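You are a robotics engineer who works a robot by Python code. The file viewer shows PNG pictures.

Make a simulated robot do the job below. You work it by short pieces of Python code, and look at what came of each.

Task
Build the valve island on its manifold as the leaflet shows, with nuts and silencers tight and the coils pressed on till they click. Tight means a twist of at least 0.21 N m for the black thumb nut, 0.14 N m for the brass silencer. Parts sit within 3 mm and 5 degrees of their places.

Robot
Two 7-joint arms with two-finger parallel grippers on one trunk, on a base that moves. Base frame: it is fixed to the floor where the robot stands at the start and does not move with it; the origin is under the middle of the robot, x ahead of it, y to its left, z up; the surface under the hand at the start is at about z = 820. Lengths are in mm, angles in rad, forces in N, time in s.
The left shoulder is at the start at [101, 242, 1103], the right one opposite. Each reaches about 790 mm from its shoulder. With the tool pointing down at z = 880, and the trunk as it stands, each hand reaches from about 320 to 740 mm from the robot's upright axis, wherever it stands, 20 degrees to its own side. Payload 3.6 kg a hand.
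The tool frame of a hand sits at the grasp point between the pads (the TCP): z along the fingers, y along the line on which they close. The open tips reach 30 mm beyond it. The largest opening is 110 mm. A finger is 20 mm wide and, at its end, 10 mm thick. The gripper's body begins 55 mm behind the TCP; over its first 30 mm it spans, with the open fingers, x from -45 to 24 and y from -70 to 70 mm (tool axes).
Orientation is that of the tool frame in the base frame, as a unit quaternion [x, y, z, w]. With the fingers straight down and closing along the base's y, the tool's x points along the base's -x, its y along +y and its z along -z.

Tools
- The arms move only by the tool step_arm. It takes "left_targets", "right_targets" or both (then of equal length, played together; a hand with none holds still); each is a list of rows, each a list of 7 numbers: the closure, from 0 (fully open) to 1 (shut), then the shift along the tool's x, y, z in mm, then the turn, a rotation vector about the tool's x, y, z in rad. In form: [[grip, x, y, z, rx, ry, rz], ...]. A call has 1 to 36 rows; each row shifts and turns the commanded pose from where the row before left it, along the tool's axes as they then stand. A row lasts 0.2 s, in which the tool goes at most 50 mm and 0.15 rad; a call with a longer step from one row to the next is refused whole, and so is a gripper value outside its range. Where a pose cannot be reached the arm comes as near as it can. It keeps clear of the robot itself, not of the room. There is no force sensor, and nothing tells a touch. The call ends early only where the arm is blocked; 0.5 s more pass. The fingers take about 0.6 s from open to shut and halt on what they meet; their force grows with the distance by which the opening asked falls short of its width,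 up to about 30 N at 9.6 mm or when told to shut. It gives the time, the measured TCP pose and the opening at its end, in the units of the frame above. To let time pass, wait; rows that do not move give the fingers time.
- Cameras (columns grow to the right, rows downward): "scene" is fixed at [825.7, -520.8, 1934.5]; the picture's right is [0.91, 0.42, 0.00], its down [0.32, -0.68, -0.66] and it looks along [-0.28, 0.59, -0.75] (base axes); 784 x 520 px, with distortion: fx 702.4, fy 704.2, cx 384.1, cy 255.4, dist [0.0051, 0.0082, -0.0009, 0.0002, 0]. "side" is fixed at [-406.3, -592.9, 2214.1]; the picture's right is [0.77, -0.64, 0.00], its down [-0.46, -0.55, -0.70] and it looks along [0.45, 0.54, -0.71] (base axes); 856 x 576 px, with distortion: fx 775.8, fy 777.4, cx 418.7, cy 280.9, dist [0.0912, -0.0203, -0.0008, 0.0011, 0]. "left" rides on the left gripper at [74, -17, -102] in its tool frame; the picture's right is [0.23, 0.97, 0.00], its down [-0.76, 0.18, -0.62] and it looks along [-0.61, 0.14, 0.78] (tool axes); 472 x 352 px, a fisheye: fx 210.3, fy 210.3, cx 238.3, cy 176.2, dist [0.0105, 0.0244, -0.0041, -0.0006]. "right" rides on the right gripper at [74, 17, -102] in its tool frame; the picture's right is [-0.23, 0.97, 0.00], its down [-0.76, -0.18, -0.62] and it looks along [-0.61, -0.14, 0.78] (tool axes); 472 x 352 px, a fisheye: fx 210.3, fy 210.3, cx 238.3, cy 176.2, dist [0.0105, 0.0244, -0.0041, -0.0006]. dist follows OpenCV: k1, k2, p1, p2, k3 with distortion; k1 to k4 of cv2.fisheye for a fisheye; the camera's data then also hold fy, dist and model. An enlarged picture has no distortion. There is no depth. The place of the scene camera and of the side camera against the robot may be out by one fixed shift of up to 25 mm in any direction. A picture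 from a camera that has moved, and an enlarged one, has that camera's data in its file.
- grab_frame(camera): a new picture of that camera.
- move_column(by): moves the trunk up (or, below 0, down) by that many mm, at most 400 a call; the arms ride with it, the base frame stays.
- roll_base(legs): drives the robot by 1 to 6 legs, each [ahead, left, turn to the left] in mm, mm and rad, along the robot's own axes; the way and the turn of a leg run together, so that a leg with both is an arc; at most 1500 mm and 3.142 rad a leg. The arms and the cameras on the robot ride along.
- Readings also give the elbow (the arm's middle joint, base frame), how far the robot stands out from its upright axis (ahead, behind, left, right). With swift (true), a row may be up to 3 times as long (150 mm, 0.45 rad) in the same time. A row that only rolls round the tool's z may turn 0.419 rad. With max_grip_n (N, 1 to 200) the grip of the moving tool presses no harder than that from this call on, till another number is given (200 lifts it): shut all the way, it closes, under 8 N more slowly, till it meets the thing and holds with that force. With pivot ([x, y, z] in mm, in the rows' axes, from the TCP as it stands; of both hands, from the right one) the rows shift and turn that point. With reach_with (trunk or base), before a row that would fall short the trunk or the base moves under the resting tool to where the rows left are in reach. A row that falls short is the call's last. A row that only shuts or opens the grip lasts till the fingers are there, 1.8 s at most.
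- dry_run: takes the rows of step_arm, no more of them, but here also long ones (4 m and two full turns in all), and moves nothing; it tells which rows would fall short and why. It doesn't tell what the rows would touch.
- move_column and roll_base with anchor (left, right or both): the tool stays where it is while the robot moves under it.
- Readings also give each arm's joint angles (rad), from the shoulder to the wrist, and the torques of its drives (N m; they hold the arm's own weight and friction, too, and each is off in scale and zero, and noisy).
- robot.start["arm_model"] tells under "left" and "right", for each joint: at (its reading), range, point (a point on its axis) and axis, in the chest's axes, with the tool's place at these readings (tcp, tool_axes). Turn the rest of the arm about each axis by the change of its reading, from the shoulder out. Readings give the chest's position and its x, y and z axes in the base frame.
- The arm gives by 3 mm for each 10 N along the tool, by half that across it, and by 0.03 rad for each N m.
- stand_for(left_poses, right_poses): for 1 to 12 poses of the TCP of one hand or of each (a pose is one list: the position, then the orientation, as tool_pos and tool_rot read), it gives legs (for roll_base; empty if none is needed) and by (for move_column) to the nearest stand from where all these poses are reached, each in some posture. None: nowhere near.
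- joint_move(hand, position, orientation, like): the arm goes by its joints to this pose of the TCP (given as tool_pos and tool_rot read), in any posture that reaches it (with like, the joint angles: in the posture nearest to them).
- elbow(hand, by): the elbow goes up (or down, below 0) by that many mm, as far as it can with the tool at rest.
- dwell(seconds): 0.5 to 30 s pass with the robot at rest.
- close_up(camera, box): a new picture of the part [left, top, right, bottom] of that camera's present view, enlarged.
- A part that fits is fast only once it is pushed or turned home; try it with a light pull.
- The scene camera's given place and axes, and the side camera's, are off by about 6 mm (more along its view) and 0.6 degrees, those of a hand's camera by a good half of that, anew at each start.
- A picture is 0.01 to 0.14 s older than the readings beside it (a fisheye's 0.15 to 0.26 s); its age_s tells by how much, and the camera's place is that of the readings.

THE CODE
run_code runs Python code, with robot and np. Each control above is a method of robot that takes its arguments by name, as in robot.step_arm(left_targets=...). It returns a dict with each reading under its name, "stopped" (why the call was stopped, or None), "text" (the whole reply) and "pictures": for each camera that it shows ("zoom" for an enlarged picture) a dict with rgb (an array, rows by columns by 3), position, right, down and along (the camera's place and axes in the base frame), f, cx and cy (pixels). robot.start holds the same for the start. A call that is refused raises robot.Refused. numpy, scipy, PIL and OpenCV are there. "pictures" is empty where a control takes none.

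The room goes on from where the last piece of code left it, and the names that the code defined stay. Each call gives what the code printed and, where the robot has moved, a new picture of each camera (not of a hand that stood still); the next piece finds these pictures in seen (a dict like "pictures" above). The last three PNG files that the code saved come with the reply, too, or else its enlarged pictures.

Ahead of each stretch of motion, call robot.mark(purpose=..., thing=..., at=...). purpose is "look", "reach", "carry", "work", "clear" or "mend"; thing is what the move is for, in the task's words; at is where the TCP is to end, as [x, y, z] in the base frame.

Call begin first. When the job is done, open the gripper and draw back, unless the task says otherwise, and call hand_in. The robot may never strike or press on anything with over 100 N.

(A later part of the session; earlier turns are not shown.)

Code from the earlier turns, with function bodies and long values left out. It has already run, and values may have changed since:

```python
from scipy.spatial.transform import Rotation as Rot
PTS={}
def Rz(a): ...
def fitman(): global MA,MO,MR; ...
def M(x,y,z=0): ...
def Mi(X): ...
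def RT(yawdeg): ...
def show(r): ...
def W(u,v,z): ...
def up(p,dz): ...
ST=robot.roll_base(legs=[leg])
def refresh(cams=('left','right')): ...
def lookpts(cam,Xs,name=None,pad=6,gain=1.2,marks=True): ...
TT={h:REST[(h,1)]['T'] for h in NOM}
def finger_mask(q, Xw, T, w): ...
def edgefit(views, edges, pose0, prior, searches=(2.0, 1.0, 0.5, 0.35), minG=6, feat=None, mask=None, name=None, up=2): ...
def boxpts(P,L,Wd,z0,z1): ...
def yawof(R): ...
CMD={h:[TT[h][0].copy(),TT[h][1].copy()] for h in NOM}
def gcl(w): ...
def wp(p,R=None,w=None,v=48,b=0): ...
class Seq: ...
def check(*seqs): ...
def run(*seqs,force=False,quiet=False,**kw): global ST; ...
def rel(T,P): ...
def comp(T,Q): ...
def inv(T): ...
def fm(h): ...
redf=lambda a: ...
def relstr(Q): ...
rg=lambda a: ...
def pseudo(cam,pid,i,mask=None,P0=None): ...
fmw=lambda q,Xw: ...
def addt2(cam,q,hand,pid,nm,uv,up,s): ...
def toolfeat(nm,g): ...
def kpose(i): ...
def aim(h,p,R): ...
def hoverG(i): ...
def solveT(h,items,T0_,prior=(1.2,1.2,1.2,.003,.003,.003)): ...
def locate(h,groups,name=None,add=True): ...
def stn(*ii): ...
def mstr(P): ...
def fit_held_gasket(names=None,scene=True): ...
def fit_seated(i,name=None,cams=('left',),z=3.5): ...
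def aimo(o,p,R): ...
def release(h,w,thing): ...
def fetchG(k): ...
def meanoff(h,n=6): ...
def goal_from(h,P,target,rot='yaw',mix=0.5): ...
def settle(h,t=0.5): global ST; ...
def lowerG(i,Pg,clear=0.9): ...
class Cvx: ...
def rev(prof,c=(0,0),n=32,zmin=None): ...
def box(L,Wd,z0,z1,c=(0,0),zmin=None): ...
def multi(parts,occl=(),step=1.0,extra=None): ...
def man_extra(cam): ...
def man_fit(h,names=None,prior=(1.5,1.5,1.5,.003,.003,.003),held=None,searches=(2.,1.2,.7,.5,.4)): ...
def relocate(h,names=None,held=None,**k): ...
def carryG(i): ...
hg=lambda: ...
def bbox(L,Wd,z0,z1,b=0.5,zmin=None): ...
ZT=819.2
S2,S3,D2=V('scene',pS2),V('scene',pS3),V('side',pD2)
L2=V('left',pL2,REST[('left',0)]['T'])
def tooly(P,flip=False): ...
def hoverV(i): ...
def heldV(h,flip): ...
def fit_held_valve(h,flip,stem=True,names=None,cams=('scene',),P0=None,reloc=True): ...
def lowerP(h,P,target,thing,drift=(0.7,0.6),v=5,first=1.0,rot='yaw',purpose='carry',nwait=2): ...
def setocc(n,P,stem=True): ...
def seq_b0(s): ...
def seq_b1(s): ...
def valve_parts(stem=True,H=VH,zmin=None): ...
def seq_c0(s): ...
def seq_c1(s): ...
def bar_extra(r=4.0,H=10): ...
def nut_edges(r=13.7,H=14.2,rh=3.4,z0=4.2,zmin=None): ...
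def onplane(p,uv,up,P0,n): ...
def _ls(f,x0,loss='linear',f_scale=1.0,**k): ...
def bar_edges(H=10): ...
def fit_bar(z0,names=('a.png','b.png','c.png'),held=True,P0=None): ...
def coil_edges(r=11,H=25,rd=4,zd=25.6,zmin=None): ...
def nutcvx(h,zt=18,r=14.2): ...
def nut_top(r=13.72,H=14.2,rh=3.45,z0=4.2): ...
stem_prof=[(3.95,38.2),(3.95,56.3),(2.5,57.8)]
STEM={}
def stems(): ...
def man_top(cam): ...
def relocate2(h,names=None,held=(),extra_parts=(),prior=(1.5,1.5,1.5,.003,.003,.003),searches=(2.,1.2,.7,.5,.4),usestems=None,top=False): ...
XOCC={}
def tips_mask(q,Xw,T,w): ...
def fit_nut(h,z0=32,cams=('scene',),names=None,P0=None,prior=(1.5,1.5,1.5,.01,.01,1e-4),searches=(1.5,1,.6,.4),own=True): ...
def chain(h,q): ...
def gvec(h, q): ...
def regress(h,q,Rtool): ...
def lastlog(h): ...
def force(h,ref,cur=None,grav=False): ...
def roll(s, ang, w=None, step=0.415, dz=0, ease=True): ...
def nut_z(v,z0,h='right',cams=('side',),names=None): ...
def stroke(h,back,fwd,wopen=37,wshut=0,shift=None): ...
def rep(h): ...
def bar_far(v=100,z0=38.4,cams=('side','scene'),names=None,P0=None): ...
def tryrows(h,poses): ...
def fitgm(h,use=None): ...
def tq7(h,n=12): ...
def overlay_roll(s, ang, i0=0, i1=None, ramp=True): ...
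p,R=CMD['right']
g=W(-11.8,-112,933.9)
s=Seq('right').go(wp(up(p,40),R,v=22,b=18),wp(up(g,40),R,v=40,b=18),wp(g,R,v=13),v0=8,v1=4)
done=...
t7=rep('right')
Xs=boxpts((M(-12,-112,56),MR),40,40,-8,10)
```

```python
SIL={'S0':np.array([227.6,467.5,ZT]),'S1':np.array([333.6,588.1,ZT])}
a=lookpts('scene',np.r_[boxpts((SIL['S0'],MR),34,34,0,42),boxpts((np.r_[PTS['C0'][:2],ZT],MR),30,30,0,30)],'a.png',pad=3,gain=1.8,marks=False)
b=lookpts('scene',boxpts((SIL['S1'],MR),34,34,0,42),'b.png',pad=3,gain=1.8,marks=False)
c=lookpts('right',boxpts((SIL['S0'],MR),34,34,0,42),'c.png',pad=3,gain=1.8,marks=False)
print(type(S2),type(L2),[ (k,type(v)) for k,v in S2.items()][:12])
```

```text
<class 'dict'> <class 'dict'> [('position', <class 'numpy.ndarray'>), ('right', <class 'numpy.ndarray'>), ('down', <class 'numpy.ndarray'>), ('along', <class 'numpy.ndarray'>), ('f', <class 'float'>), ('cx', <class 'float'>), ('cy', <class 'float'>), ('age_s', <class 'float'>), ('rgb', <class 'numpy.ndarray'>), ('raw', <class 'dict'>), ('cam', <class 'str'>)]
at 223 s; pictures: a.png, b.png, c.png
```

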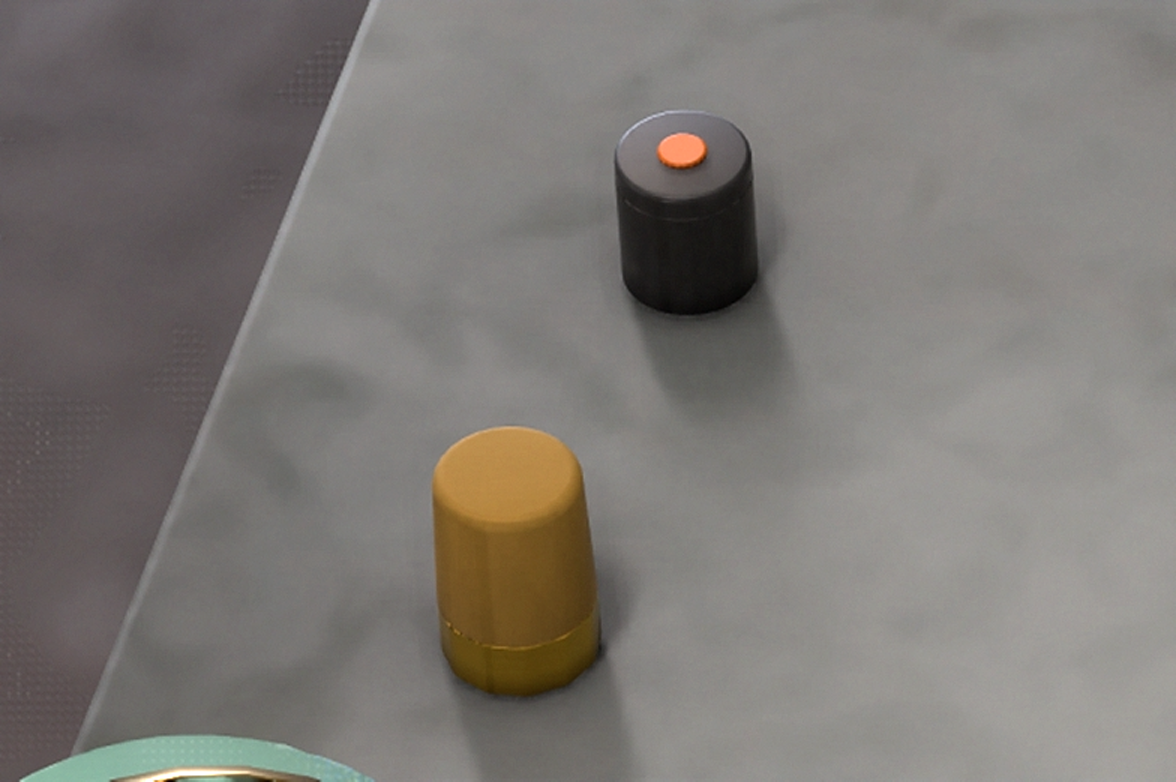

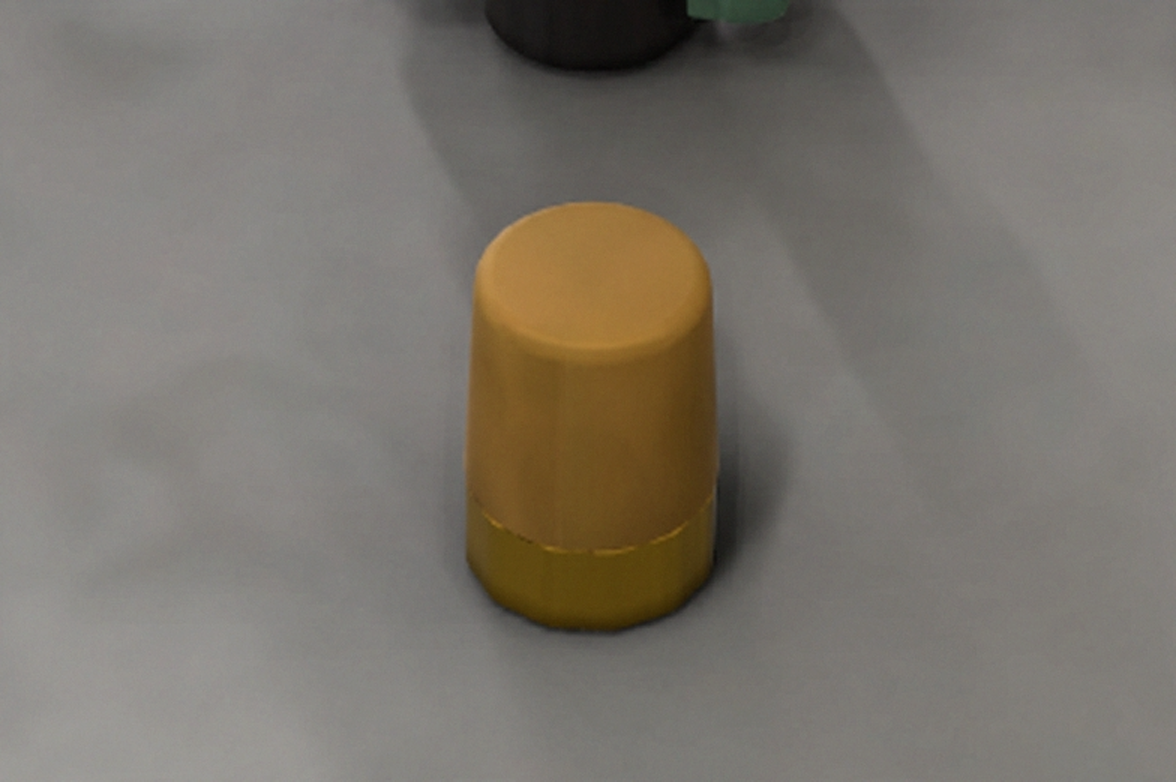

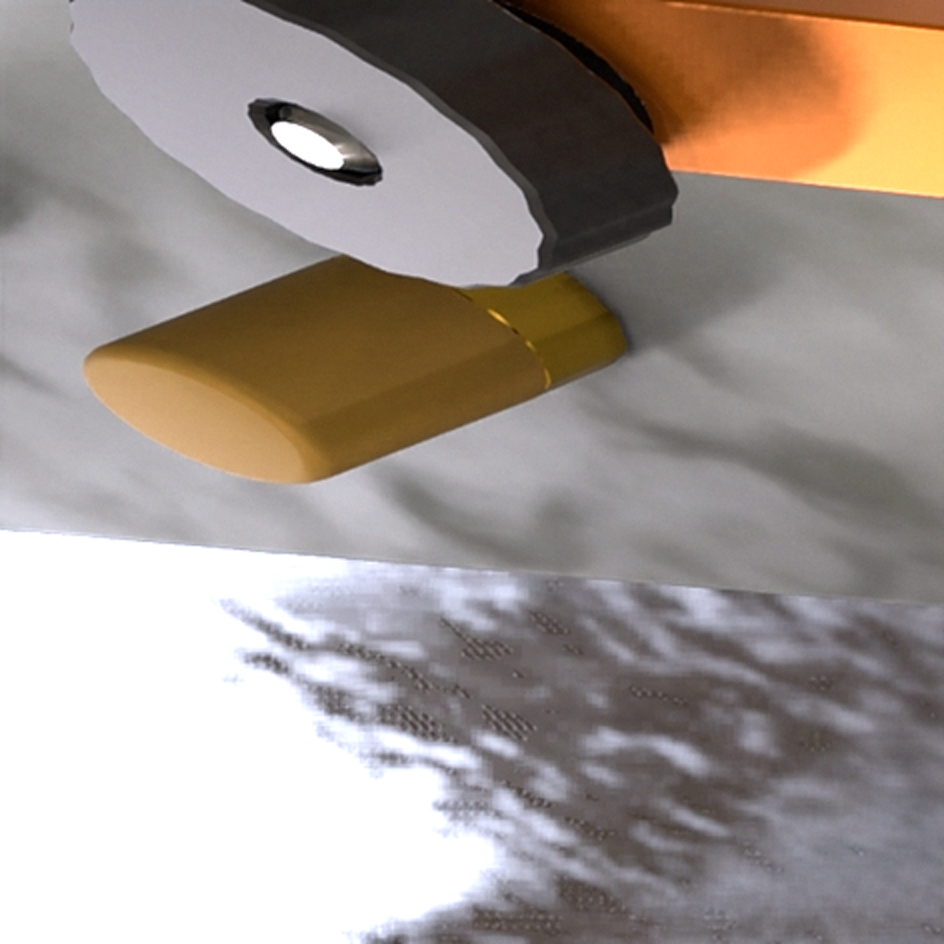

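```python
def sil_prof(rb=12.2,rt=11.3,H=36): return [(rb-.5,0),(rb,.5),(rb,9),(rt,H-1.8),(rt-.5,H-.6),(rt-1.8,H)]
def sil_edges(zmin=None,**k): return multi([rev(sil_prof(**k),n=48,zmin=zmin)],step=.8)
for nm in SIL:
    vs_=[lookpts('scene',boxpts((SIL[nm],MR),34,34,0,42),pad=3)];best=[]
    for rb in(11.9,12.1,12.3):
      for rt in(11,11.2,11.4):
        for H in(35,35.5,36,36.5):
            P,inf=edgefit(vs_,sil_edges(rb=rb,rt=rt,H=H),(np.r_[SIL[nm][:2],ZT+.1],np.eye(3)),[2,2,.01,1e-5,1e-5,1e-5],searches=(2,1,.5,.3),minG=3)
            best.append((inf['inl'],rb,rt,H,P[0].round(2)))
    best.sort(key=lambda t:-t[0]);print(nm,best[:5]);SIL[nm]=best[0][4];print(Mi(SIL[nm]))
    _,rb,rt,H,p_=best[0];edgefit(vs_,sil_edges(rb=rb,rt=rt,H=H),(p_,np.eye(3)),[2,2,.01,1e-5,1e-5,1e-5],searches=(.5,),minG=3,name=nm+'.png')
c=np.array(PTS['C0']);vs_=[lookpts('scene',boxpts((c,MR),34,34,-30,6),pad=3)]
P,inf=edgefit(vs_,coil_edges(11,25,zd=25.5),(np.r_[c[:2],ZT],np.eye(3)),[2,2,.01,1e-4,1e-4,1e-4],searches=(1.5,.8,.5),minG=3);print(P[0],c)
qf=lambda y:list(Rot.from_matrix(RT(y)).as_quat())
ps=lambda p,y:list(map(float,p))+qf(y)
S0g=np.r_[SIL['S0'][:2],868];S1g=np.r_[SIL['S1'][:2],868];Cg=lambda n:np.r_[PTS[n][:2],858]
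for nm,pl in dict(S0=[ps(S0g,-76),ps(up(S0g,50),-76)],C3=[ps(Cg('C3'),-76),ps(up(Cg('C3'),50),-76)],
   both=[ps(S0g,-76),ps(up(S0g,40),-76),ps(Cg('C3'),-76),ps(Cg('C0'),-76),ps(W(25,-76,930),-76),ps(W(25,76,960),-76)]).items():
    print(nm,robot.stand_for(left_poses=pl)['text'][:300])
print('right S0',robot.stand_for(right_poses=[ps(S0g,-76),ps(up(S0g,50),-76),ps(W(22,-156,900),-76)])['text'][:300])
```

```text
S0 [(0.86, 12.1, 11.4, 35, array([227.7 , 467.25, 819.3 ])), (0.83, 12.1, 11.2, 36.5, array([227.28, 467.88, 819.3 ])), (0.83, 12.1, 11.4, 35.5, array([227.7 , 467.25, 819.3 ])), (0.82, 11.9, 11, 36.5, array([227.08, 467.73, 819.3 ])), (0.81, 12.1, 11.2, 35.5, array([227.65, 467.2 , 819.3 ]))]
[-96.75537148 267.32483123 -31.9876118 ]
S1 [(0.89, 12.1, 11.2, 36.5, array([333.7 , 588.31, 819.3 ])), (0.86, 11.9, 11, 36.5, array([333.46, 588.32, 819.3 ])), (0.83, 11.9, 11.2, 36.5, array([333.64, 588.14, 819.3 ])), (0.82, 12.1, 11, 36.5, array([333.56, 588.43, 819.3 ])), (0.82, 12.1, 11.2, 35, array([334.48, 587.83, 819.3 ]))]
[ 34.8288767  359.93751519 -31.9876118 ]
[211.91918964 555.17858491 819.20003493] [211.65440852 555.25947147 844.76446198]
S0 legs: []
by: 100.0
C3 legs: [[0.0, 75.0, 0.0], [0.0, 0.0, -0.262]]
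by: -100.0
both legs: None
by: None
right S0 legs: [[0.0, 0.0, 0.524]]
by: -100.0
at 223 s; pictures: scene, side, S0.png, S1.png
```

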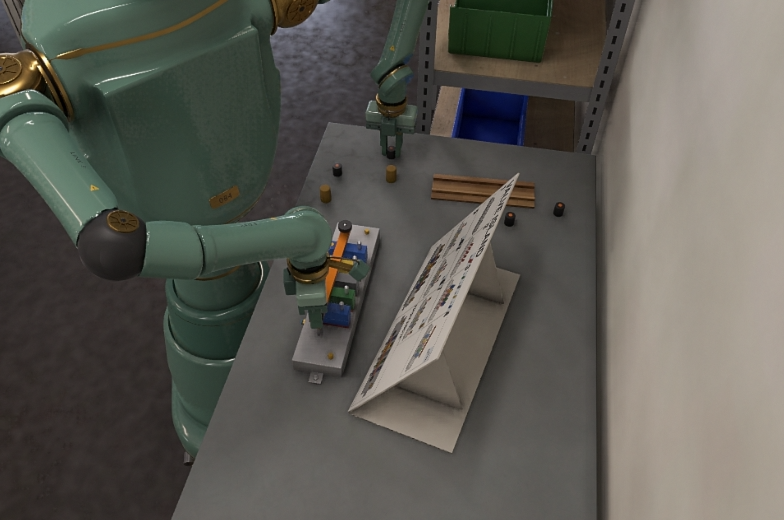

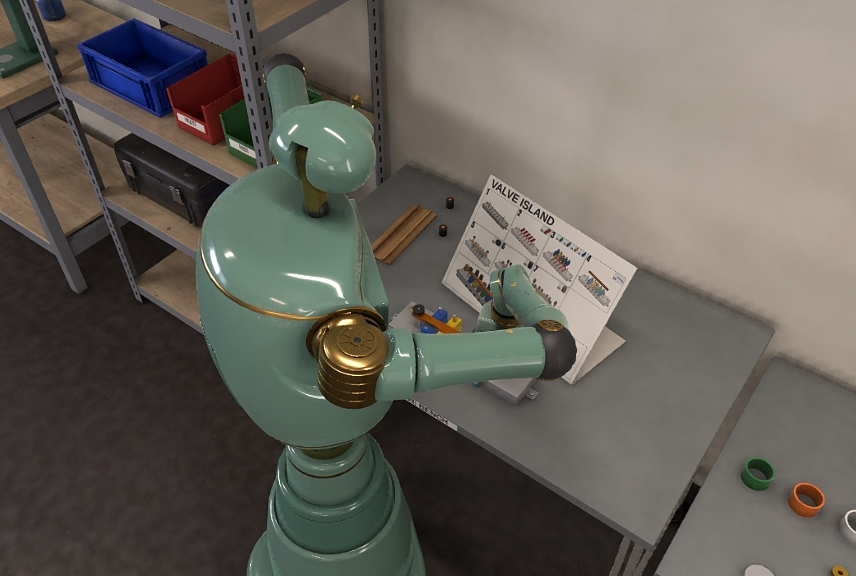

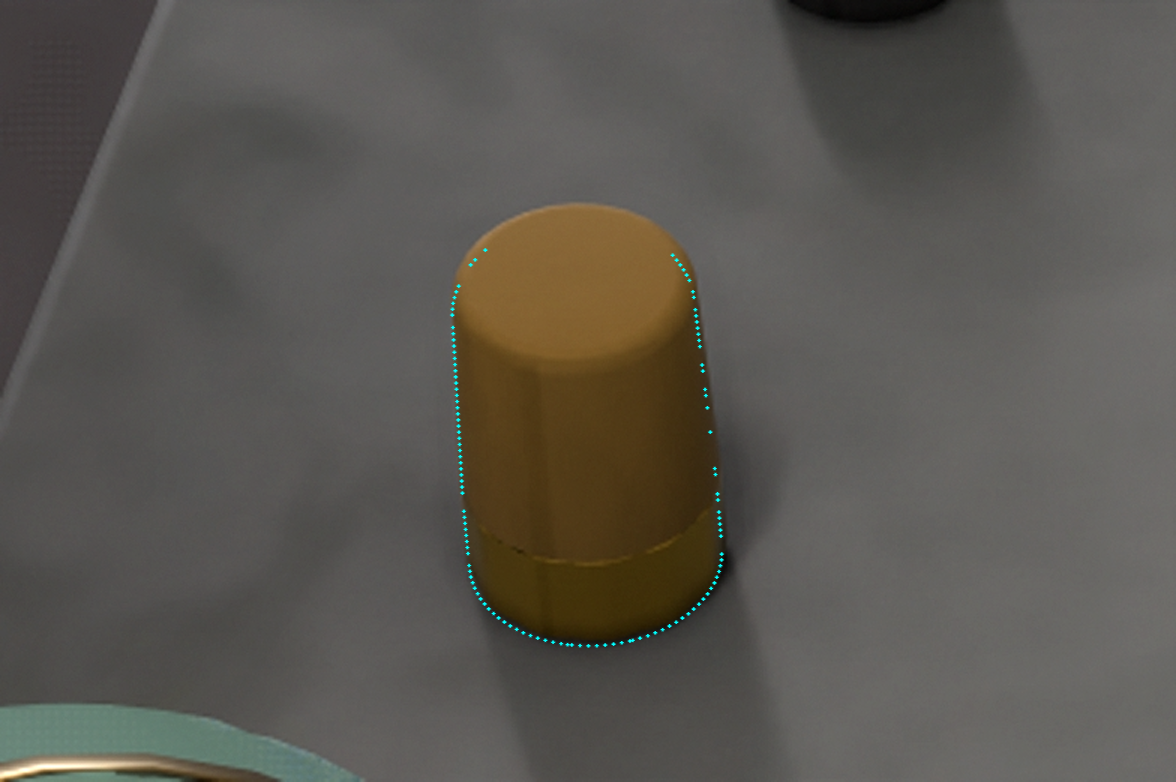

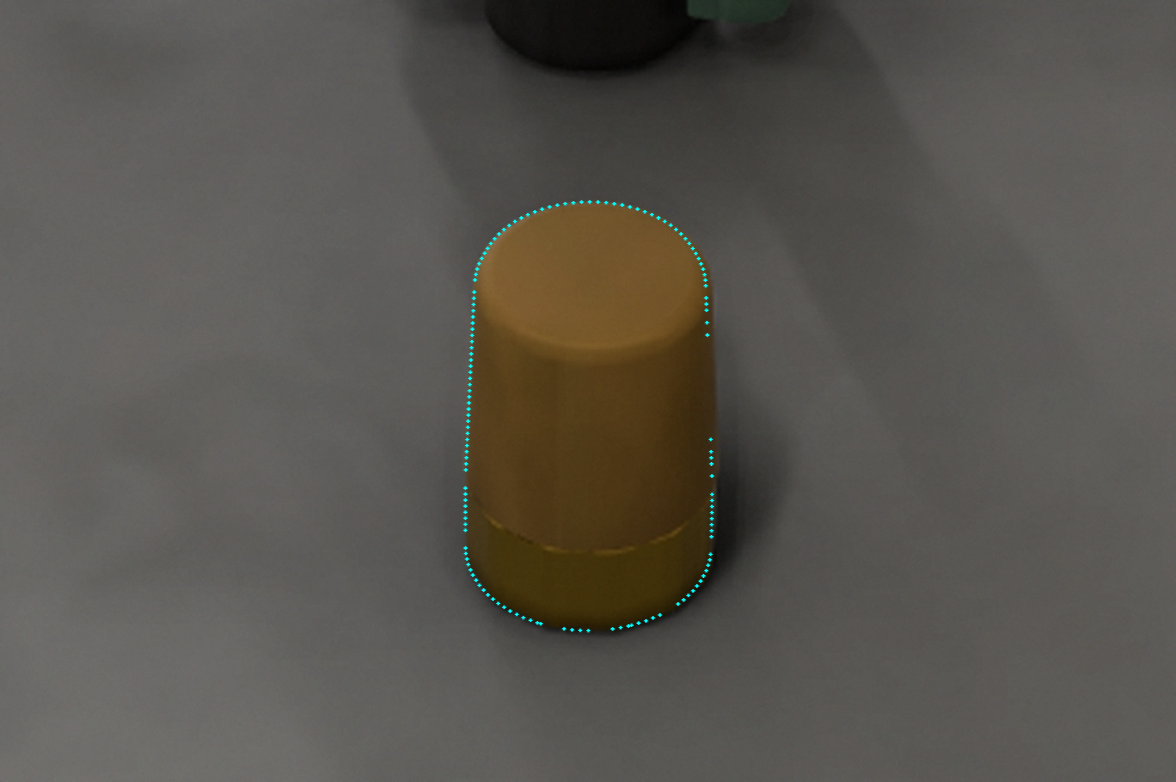

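```python
SIL={'S0':np.array([227.4,467.8,ZT]),'S1':np.array([333.9,588.2,ZT])}
refresh(['left'])
def fit_coil(h,Q0=None,cams=('scene',),names=None,prior=(1.5,1.5,1.5,.02,.02,1e-4),searches=(1.5,1,.6,.4),own=True,P0=None,occ=(),zmin=None):
    T_=TT[h]
    if P0 is None: P0=(T_[0]+T_[1]@[0,0,37.5],np.eye(3)) if Q0 is None else comp(T_,Q0)
    Xs=boxpts((P0[0],MR),30,30,-3,28);vs_=[lookpts(k,Xs,pad=2) for k in((h,) if own else ())+tuple(cams)]
    def msk(q,Xw):
        m=tips_mask(q,Xw,TT[h],ST[h+'_grip_width']-.6)
        for o in occ: m|=o.hides(Mi(q['position']),Mi(Xw),.4)
        return m
    P,inf=edgefit(vs_,coil_edges(10.9,25,rd=4.0,zd=25.4,zmin=zmin),P0,prior,searches=searches,minG=2,mask=msk,name=names,feat=lambda im:np.sqrt(im.mean(2))*14)
    print(inf['n'],inf['inl'],inf['sd'][:3],'coil base',Mi(P[0]).round(2),'axis',(P[1][:,2]@MR).round(3),'in tool',((P[0]-T_[0])@T_[1]).round(2),(P[1][:,2]@T_[1]).round(3))
    return P
Pc=fit_coil('left',names=['a.png','b.png']);Qc=rel(TT['left'],Pc)
p,R=CMD['left'];st=STEM[-75.4];hv=W(st[0],st[1]+1.2,953.3)
sl=Seq('left').go(wp(up(p,55),R,v=28,b=25),wp(W(72,300,942),R,b=60),wp(W(68,130,962),R,b=50),wp(W(45,-30,966),R,v=36,b=30),wp(up(hv,9),R,v=20,b=7),wp(hv,R,v=5),v0=6,v1=3).wait(2)
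pr,Rr=CMD['right'];pk=W(-175,-320,975)
sr=Seq('right');sr.w=44;sr.go(wp(up(pr,42),Rr,v=24,b=22),wp(pk,-110,v=40),v0=8,v1=8)
print(len(sl.L),len(sr.L),check(sl,sr))
for a in sl.L: print((Mi(a[1])+[0,0,MO[2]]).round(0),end=' ')
```

```text
210 0.62 [0.032 0.027 0.016] coil base [ 20.01 439.63 -31.86] axis [-0.012 -0.002  1.   ] in tool [-1.84  0.41 37.19] [-0.002 -0.012 -1.   ]
21 10 (21, 'every row is in reach')
[ 21. 442. 870.] [ 21. 441. 895.] [ 27. 425. 916.] [ 40. 387. 924.] [ 56. 344. 933.] [ 67. 299. 941.] [ 71. 252. 948.] [ 70. 206. 953.] [ 68. 159. 958.] [ 66. 120. 961.] [ 62.  85. 963.] [ 57.  51. 964.] [ 52.  16. 965.] [ 46. -17. 965.] [ 41. -38. 965.] [ 34. -56. 964.] [ 27. -70. 962.] [ 26. -74. 958.] [ 26. -74. 953.] [ 26. -74. 953.] [ 26. -74. 953.]
at 223 s; pictures: scene, side, a.png, b.png
```

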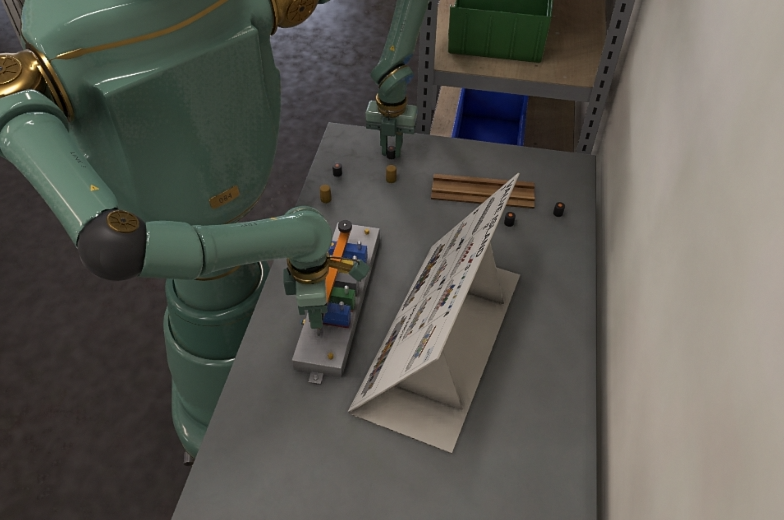

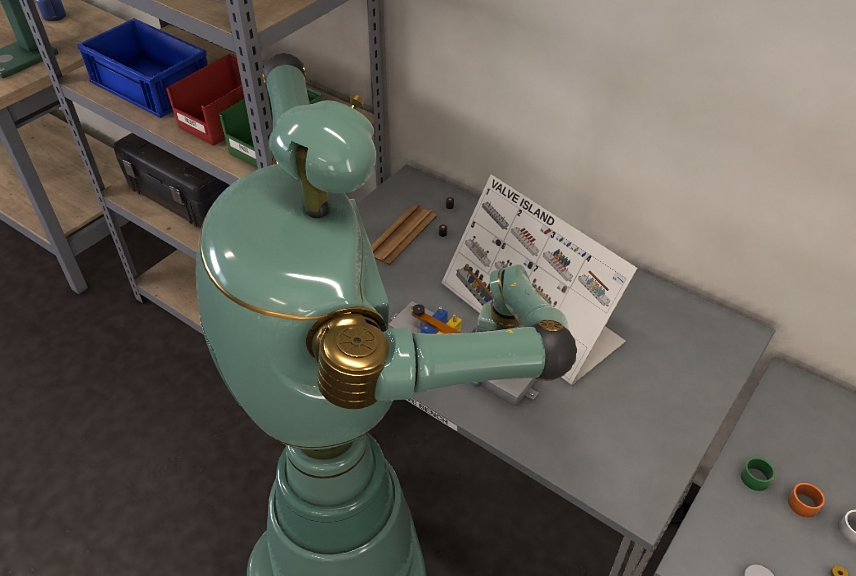

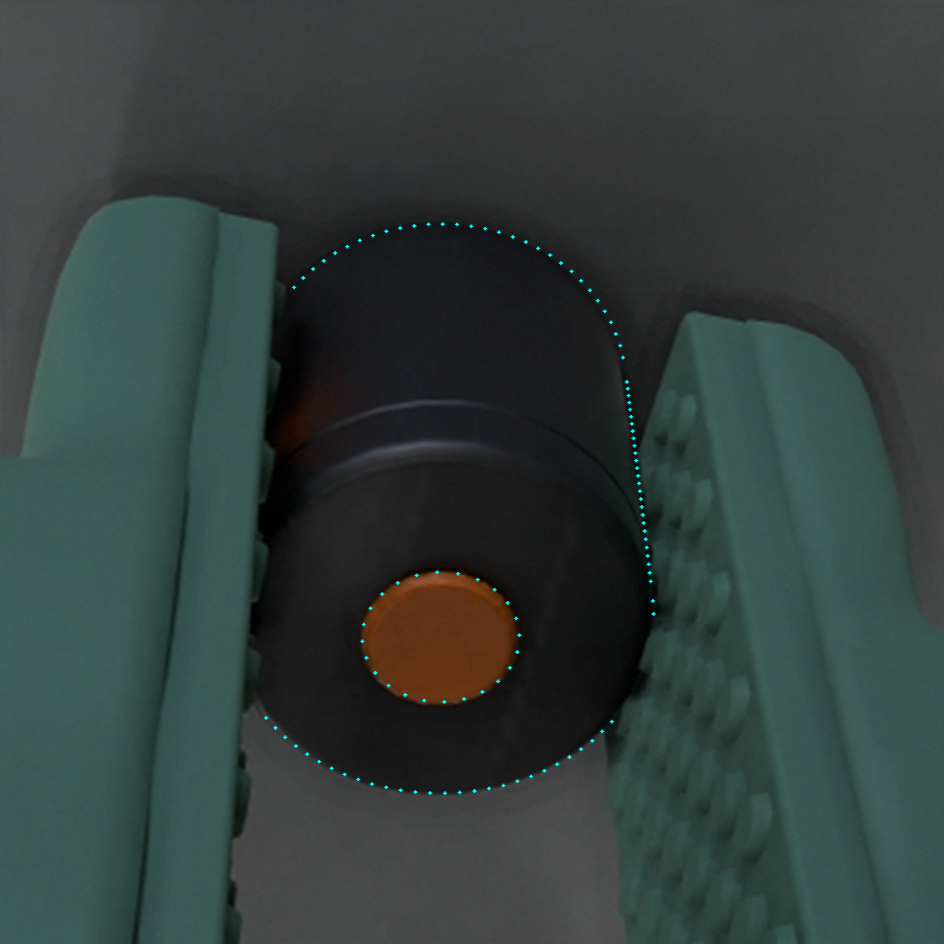

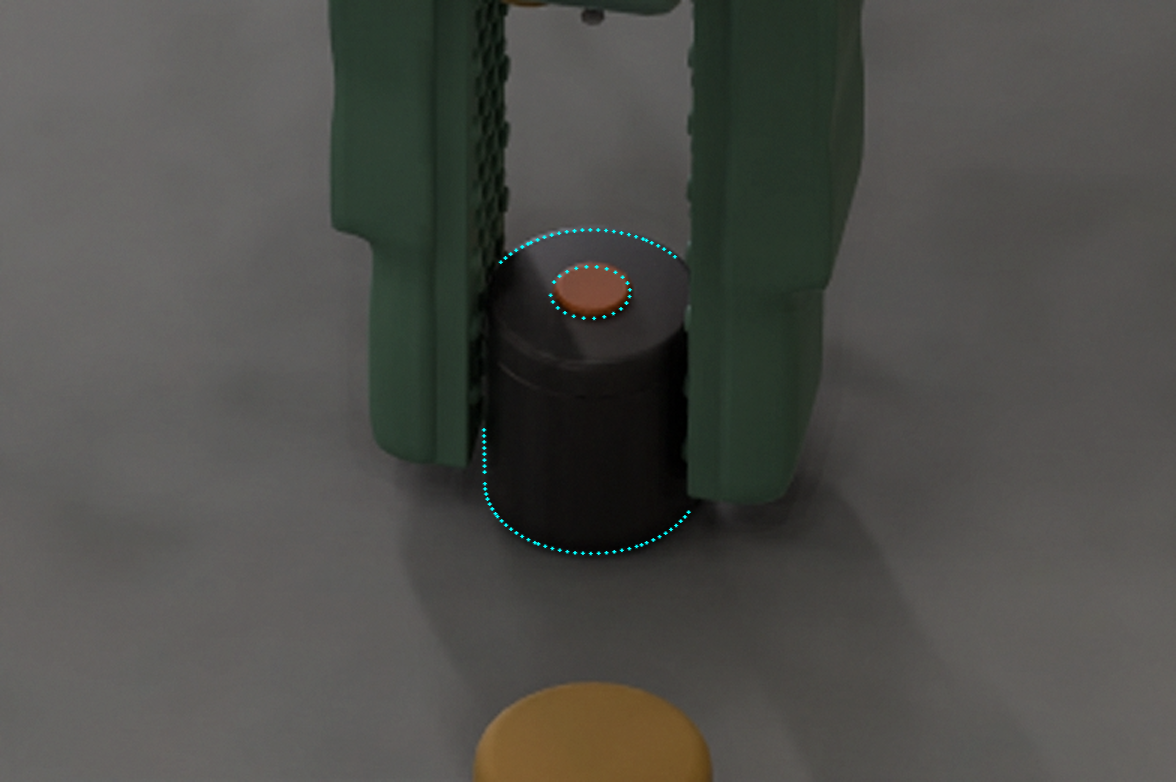

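```python
release('right',44,'black thumb nut')
hv=W(st[0]+.2,st[1]+2.8,953.0)
sl=Seq('left').go(wp(up(p,55),R,v=28,b=25),wp(W(72,300,942),R,b=60),wp(W(68,130,962),R,b=50),wp(W(45,-30,966),R,v=36,b=30),wp(up(hv,9),R,v=20,b=7),wp(hv,R,v=5),v0=6,v1=3).wait(2)
sr=Seq('right').go(wp(up(pr,42),Rr,v=24,b=22),wp(pk,-110,v=40),v0=8,v1=8)
robot.mark(purpose='carry',thing='coil',at=list(map(float,hv)))
run(sl,sr);REF=lastlog('left')
Xs=boxpts((M(25,-75,56),MR),56,56,-18,30)
a=lookpts('left',Xs,'a.png',pad=2,gain=1.8,marks=False)
b=lookpts('scene',Xs,'b.png',pad=2,gain=1.8,marks=False)
c=lookpts('side',Xs,'c.png',pad=2,gain=1.8,marks=False)
```

```text
left 21 rows t 227.9 uvz [ 25.9 -72.2 953. ] read-cmd [ 0.9 -0.4 -2. ] [-0.25  0.05  0.04] given-cmd [ 0.1 -0.5 -1.2] w 21.2
   q [ 0.74  0.28 -0.98  1.75  1.64 -2.39  1.07] tq [11.07 -1.13  5.25  4.47  0.    0.05 -0.03] elb [  52.  209. 1074.]
right 21 rows t 227.9 uvz [-175. -320.  975.] read-cmd [-0.  -2.3 -3.3] [ 0.41  0.01 -0.36] given-cmd [-2.2 -3.  -2.8] w 43.9
   q [ 1.74  0.87 -2.19  1.97 -2.06  1.23 -0.87] tq [12.16  0.09  6.35  0.15 -0.05 -0.03 -0.01] elb [-410. -404. 1310.]
at 228 s; pictures: scene, right, left, side, a.png, b.png, c.png
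```

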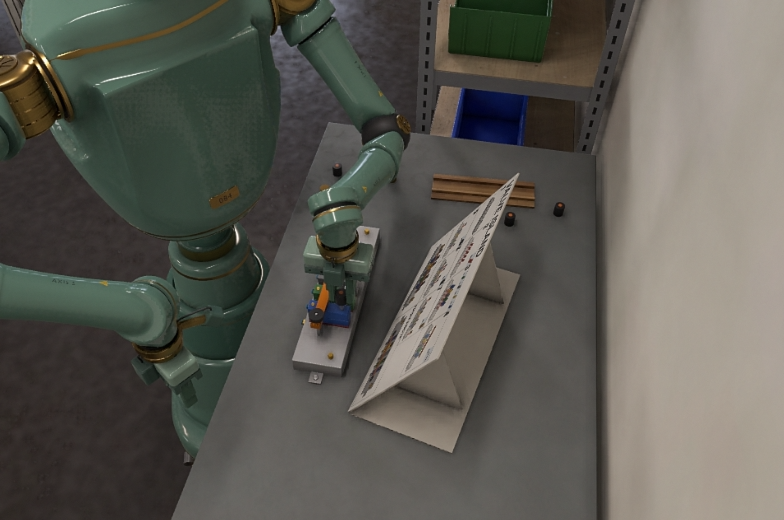

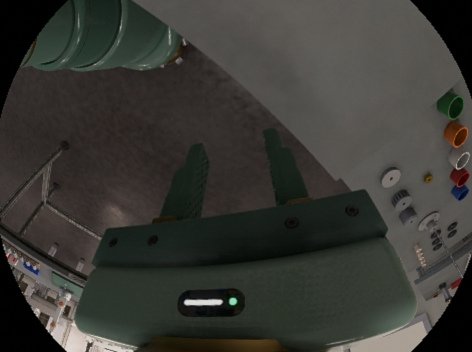

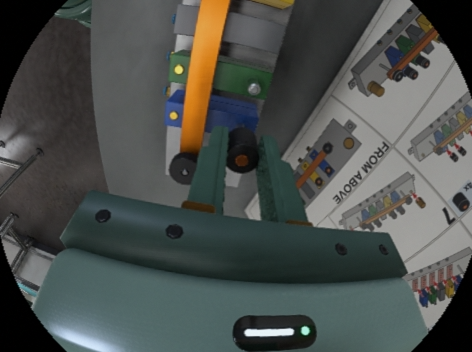

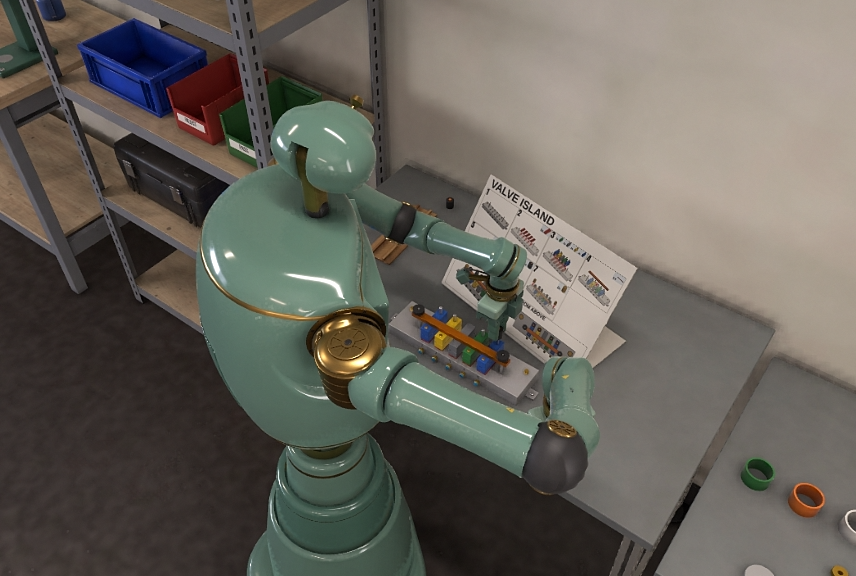

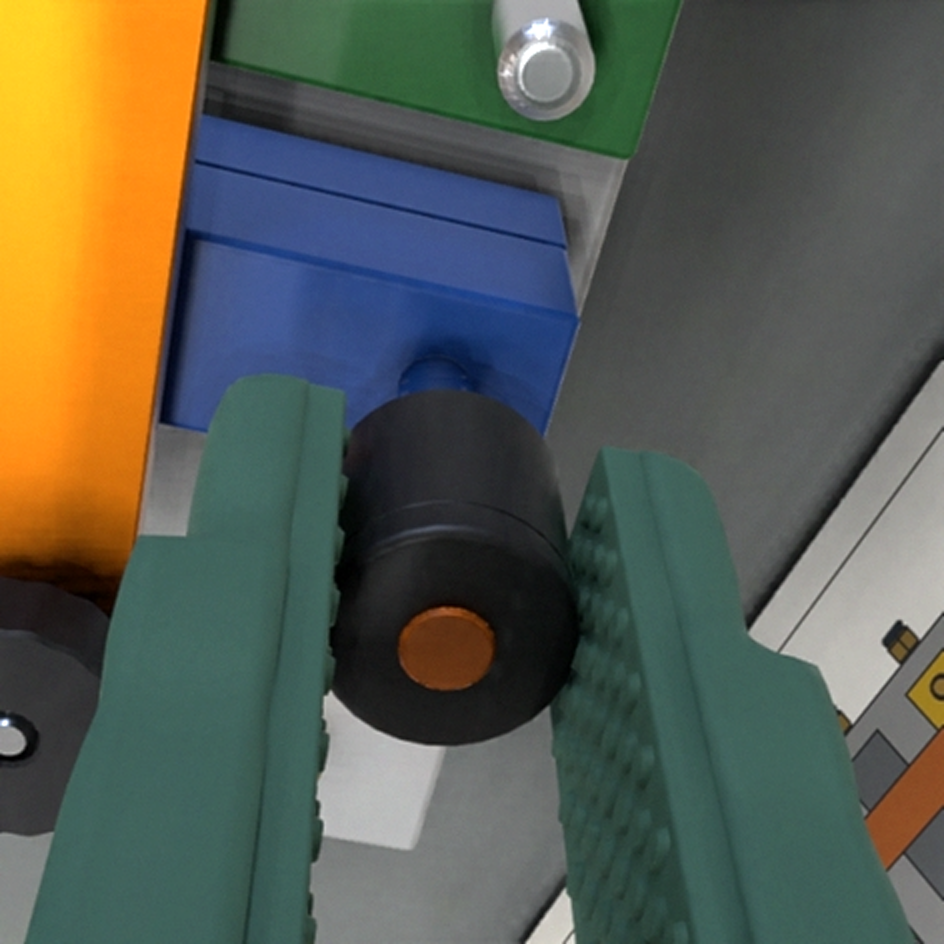

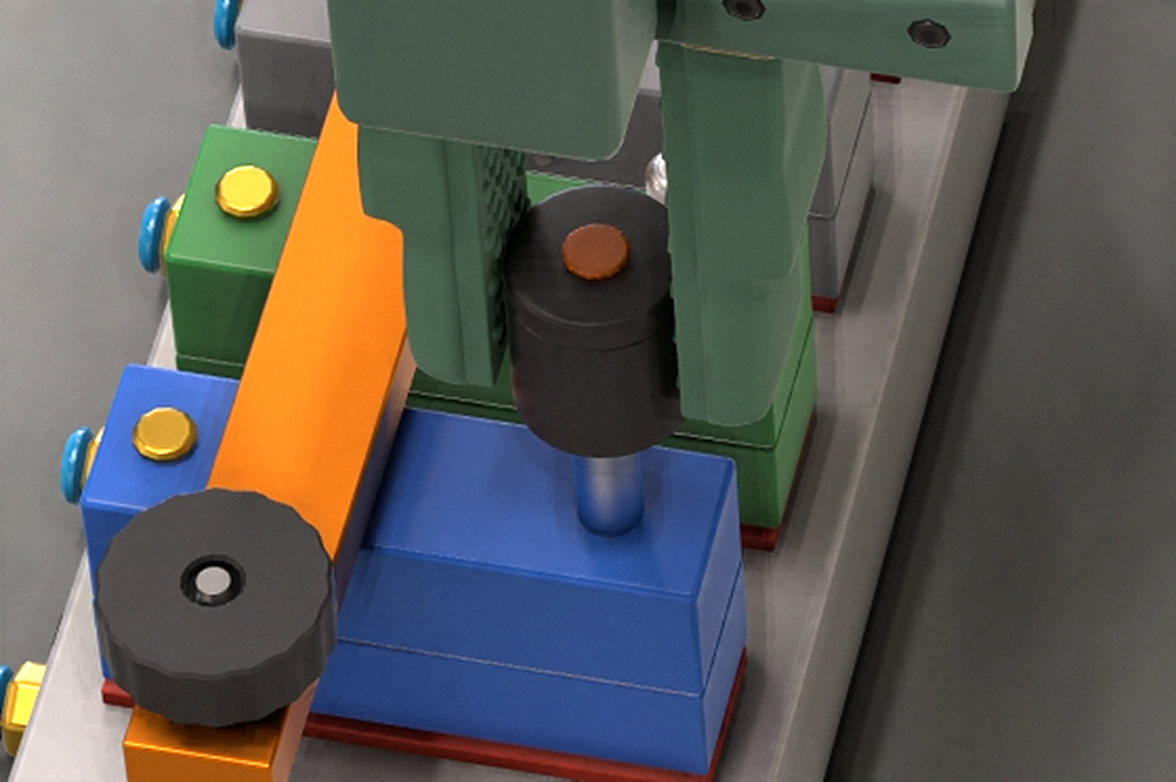

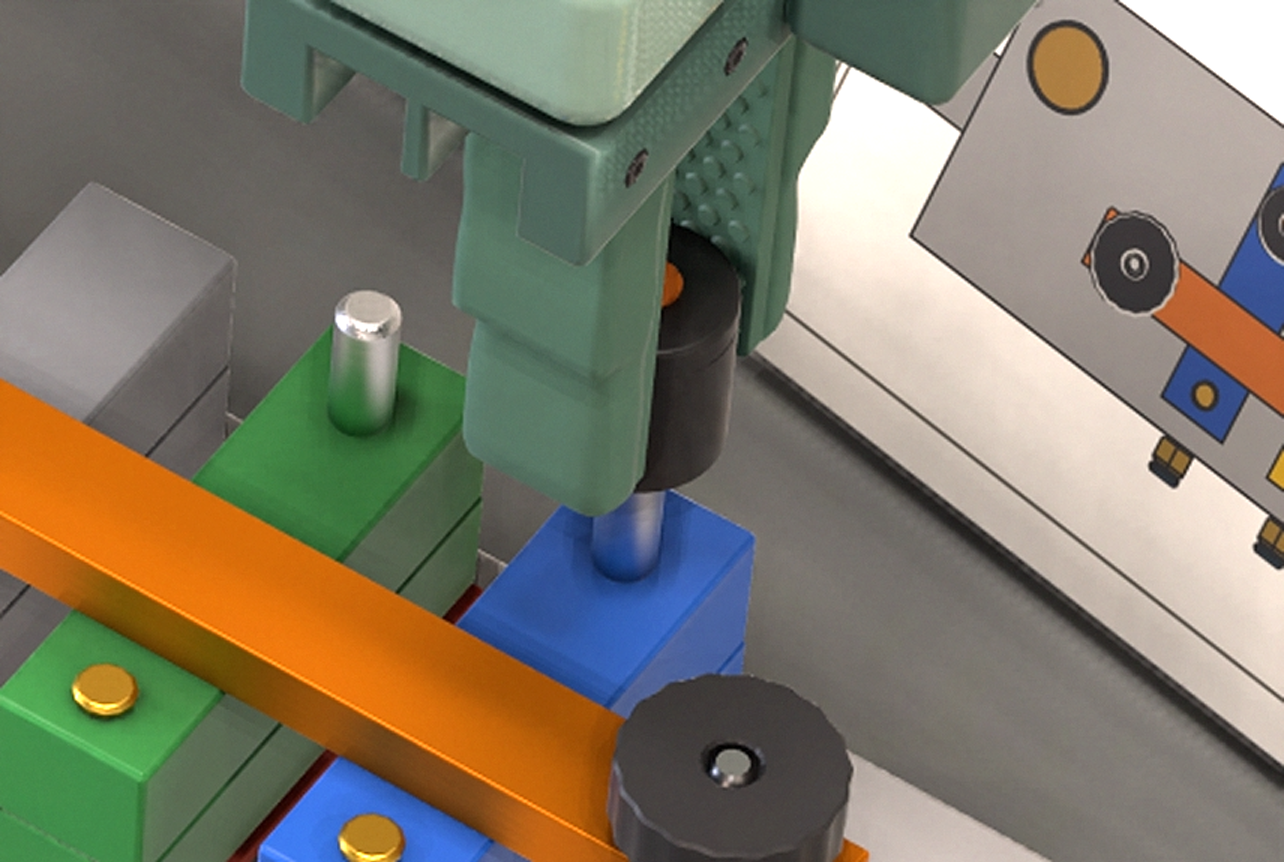

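```python
def fit_stem(k,h='left',held=(),cams=('scene','side'),names=None,zp=.3):
    c=STEM[k];vs_=[lookpts(m,boxpts((M(c[0],c[1],48),MR),20,20,-12,12),pad=2) for m in cams]
    def msk(q,Xw):
        m=tips_mask(q,Xw,TT[h],ST[h+'_grip_width']-.6)
        for o in list(held)+list(XOCC.values()): m|=o.hides(Mi(q['position']),Mi(Xw),.6)
        return m
    P,inf=edgefit(vs_,multi([rev(stem_prof,zmin=41)],step=.5),(M(c[0],c[1],0),MR),[1,1,zp,1e-5,1e-5,1e-5],searches=(1.2,.7,.4),minG=3,mask=msk,name=names)
    print('stem',k,inf['n'],inf['inl'],inf['sd'][:3],Mi(P[0]).round(2),'was',np.round(c,2));return Mi(P[0])
XOCC['nut2']=rev([(14,48),(14,63.7)],c=(-12,112))
def coilcvx(P,r=11.3):
    c=Mi(P[0]);return rev([(r,c[2]-.3),(r,c[2]+25.5)],c=c[:2])
Pc=fit_coil('left',Qc,cams=('scene','side'),own=False,names=['a.png','b.png'],prior=(1.5,1.5,1.5,.01,.01,1e-4))
for k in STEM:
    cams=('scene','side') if k==-75.4 else ('side',)
    r=fit_stem(k,held=[coilcvx(Pc)],cams=cams,zp=.3 if k==-75.4 else .05,names=['x.png','c.png'] if k==-75.4 else None)
    if k==-75.4: STEM[k]=r[:2]
relocate2('left',held=[coilcvx(Pc)])
Pc2=fit_coil('left',Qc,cams=('scene','side'),prior=(1.5,1.5,1.5,.01,.01,1e-4))
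```

```text
136 0.75 [0.032 0.027 0.031] coil base [ 26.05 -74.71  62.35] axis [0.001 0.014 1.   ] in tool [-1.78 -0.28 37.64] [ 0.009 -0.001 -1.   ]
stem 76.6 82 0.96 [0.048 0.035 0.05 ] [25.11 76.96  0.  ] was [25.39 77.14]
stem 37.4 82 0.91 [0.047 0.032 0.05 ] [24.88 37.54  0.  ] was [25.03 37.66]
stem -38.7 79 0.96 [0.047 0.028 0.05 ] [ 25.95 -37.11   0.  ] was [ 25.91 -36.98]
stem -75.4 51 1.0 [0.016 0.021 0.3  ] [ 25.67 -75.17  -0.  ] was [ 25.69 -75.02]
relocate left 347 0.85 [0.018 0.071 0.086] true-cmd uvz [ 1.29 -1.11 -5.54] deg [0.43 0.89 0.18]
214 0.58 [0.025 0.02  0.023] coil base [ 26.19 -73.99  61.  ] axis [0.022 0.007 1.   ] in tool [-0.93 -0.45 35.18] [ 0.015  0.007 -1.   ]
at 228 s; pictures: b.png, x.png, c.png
```

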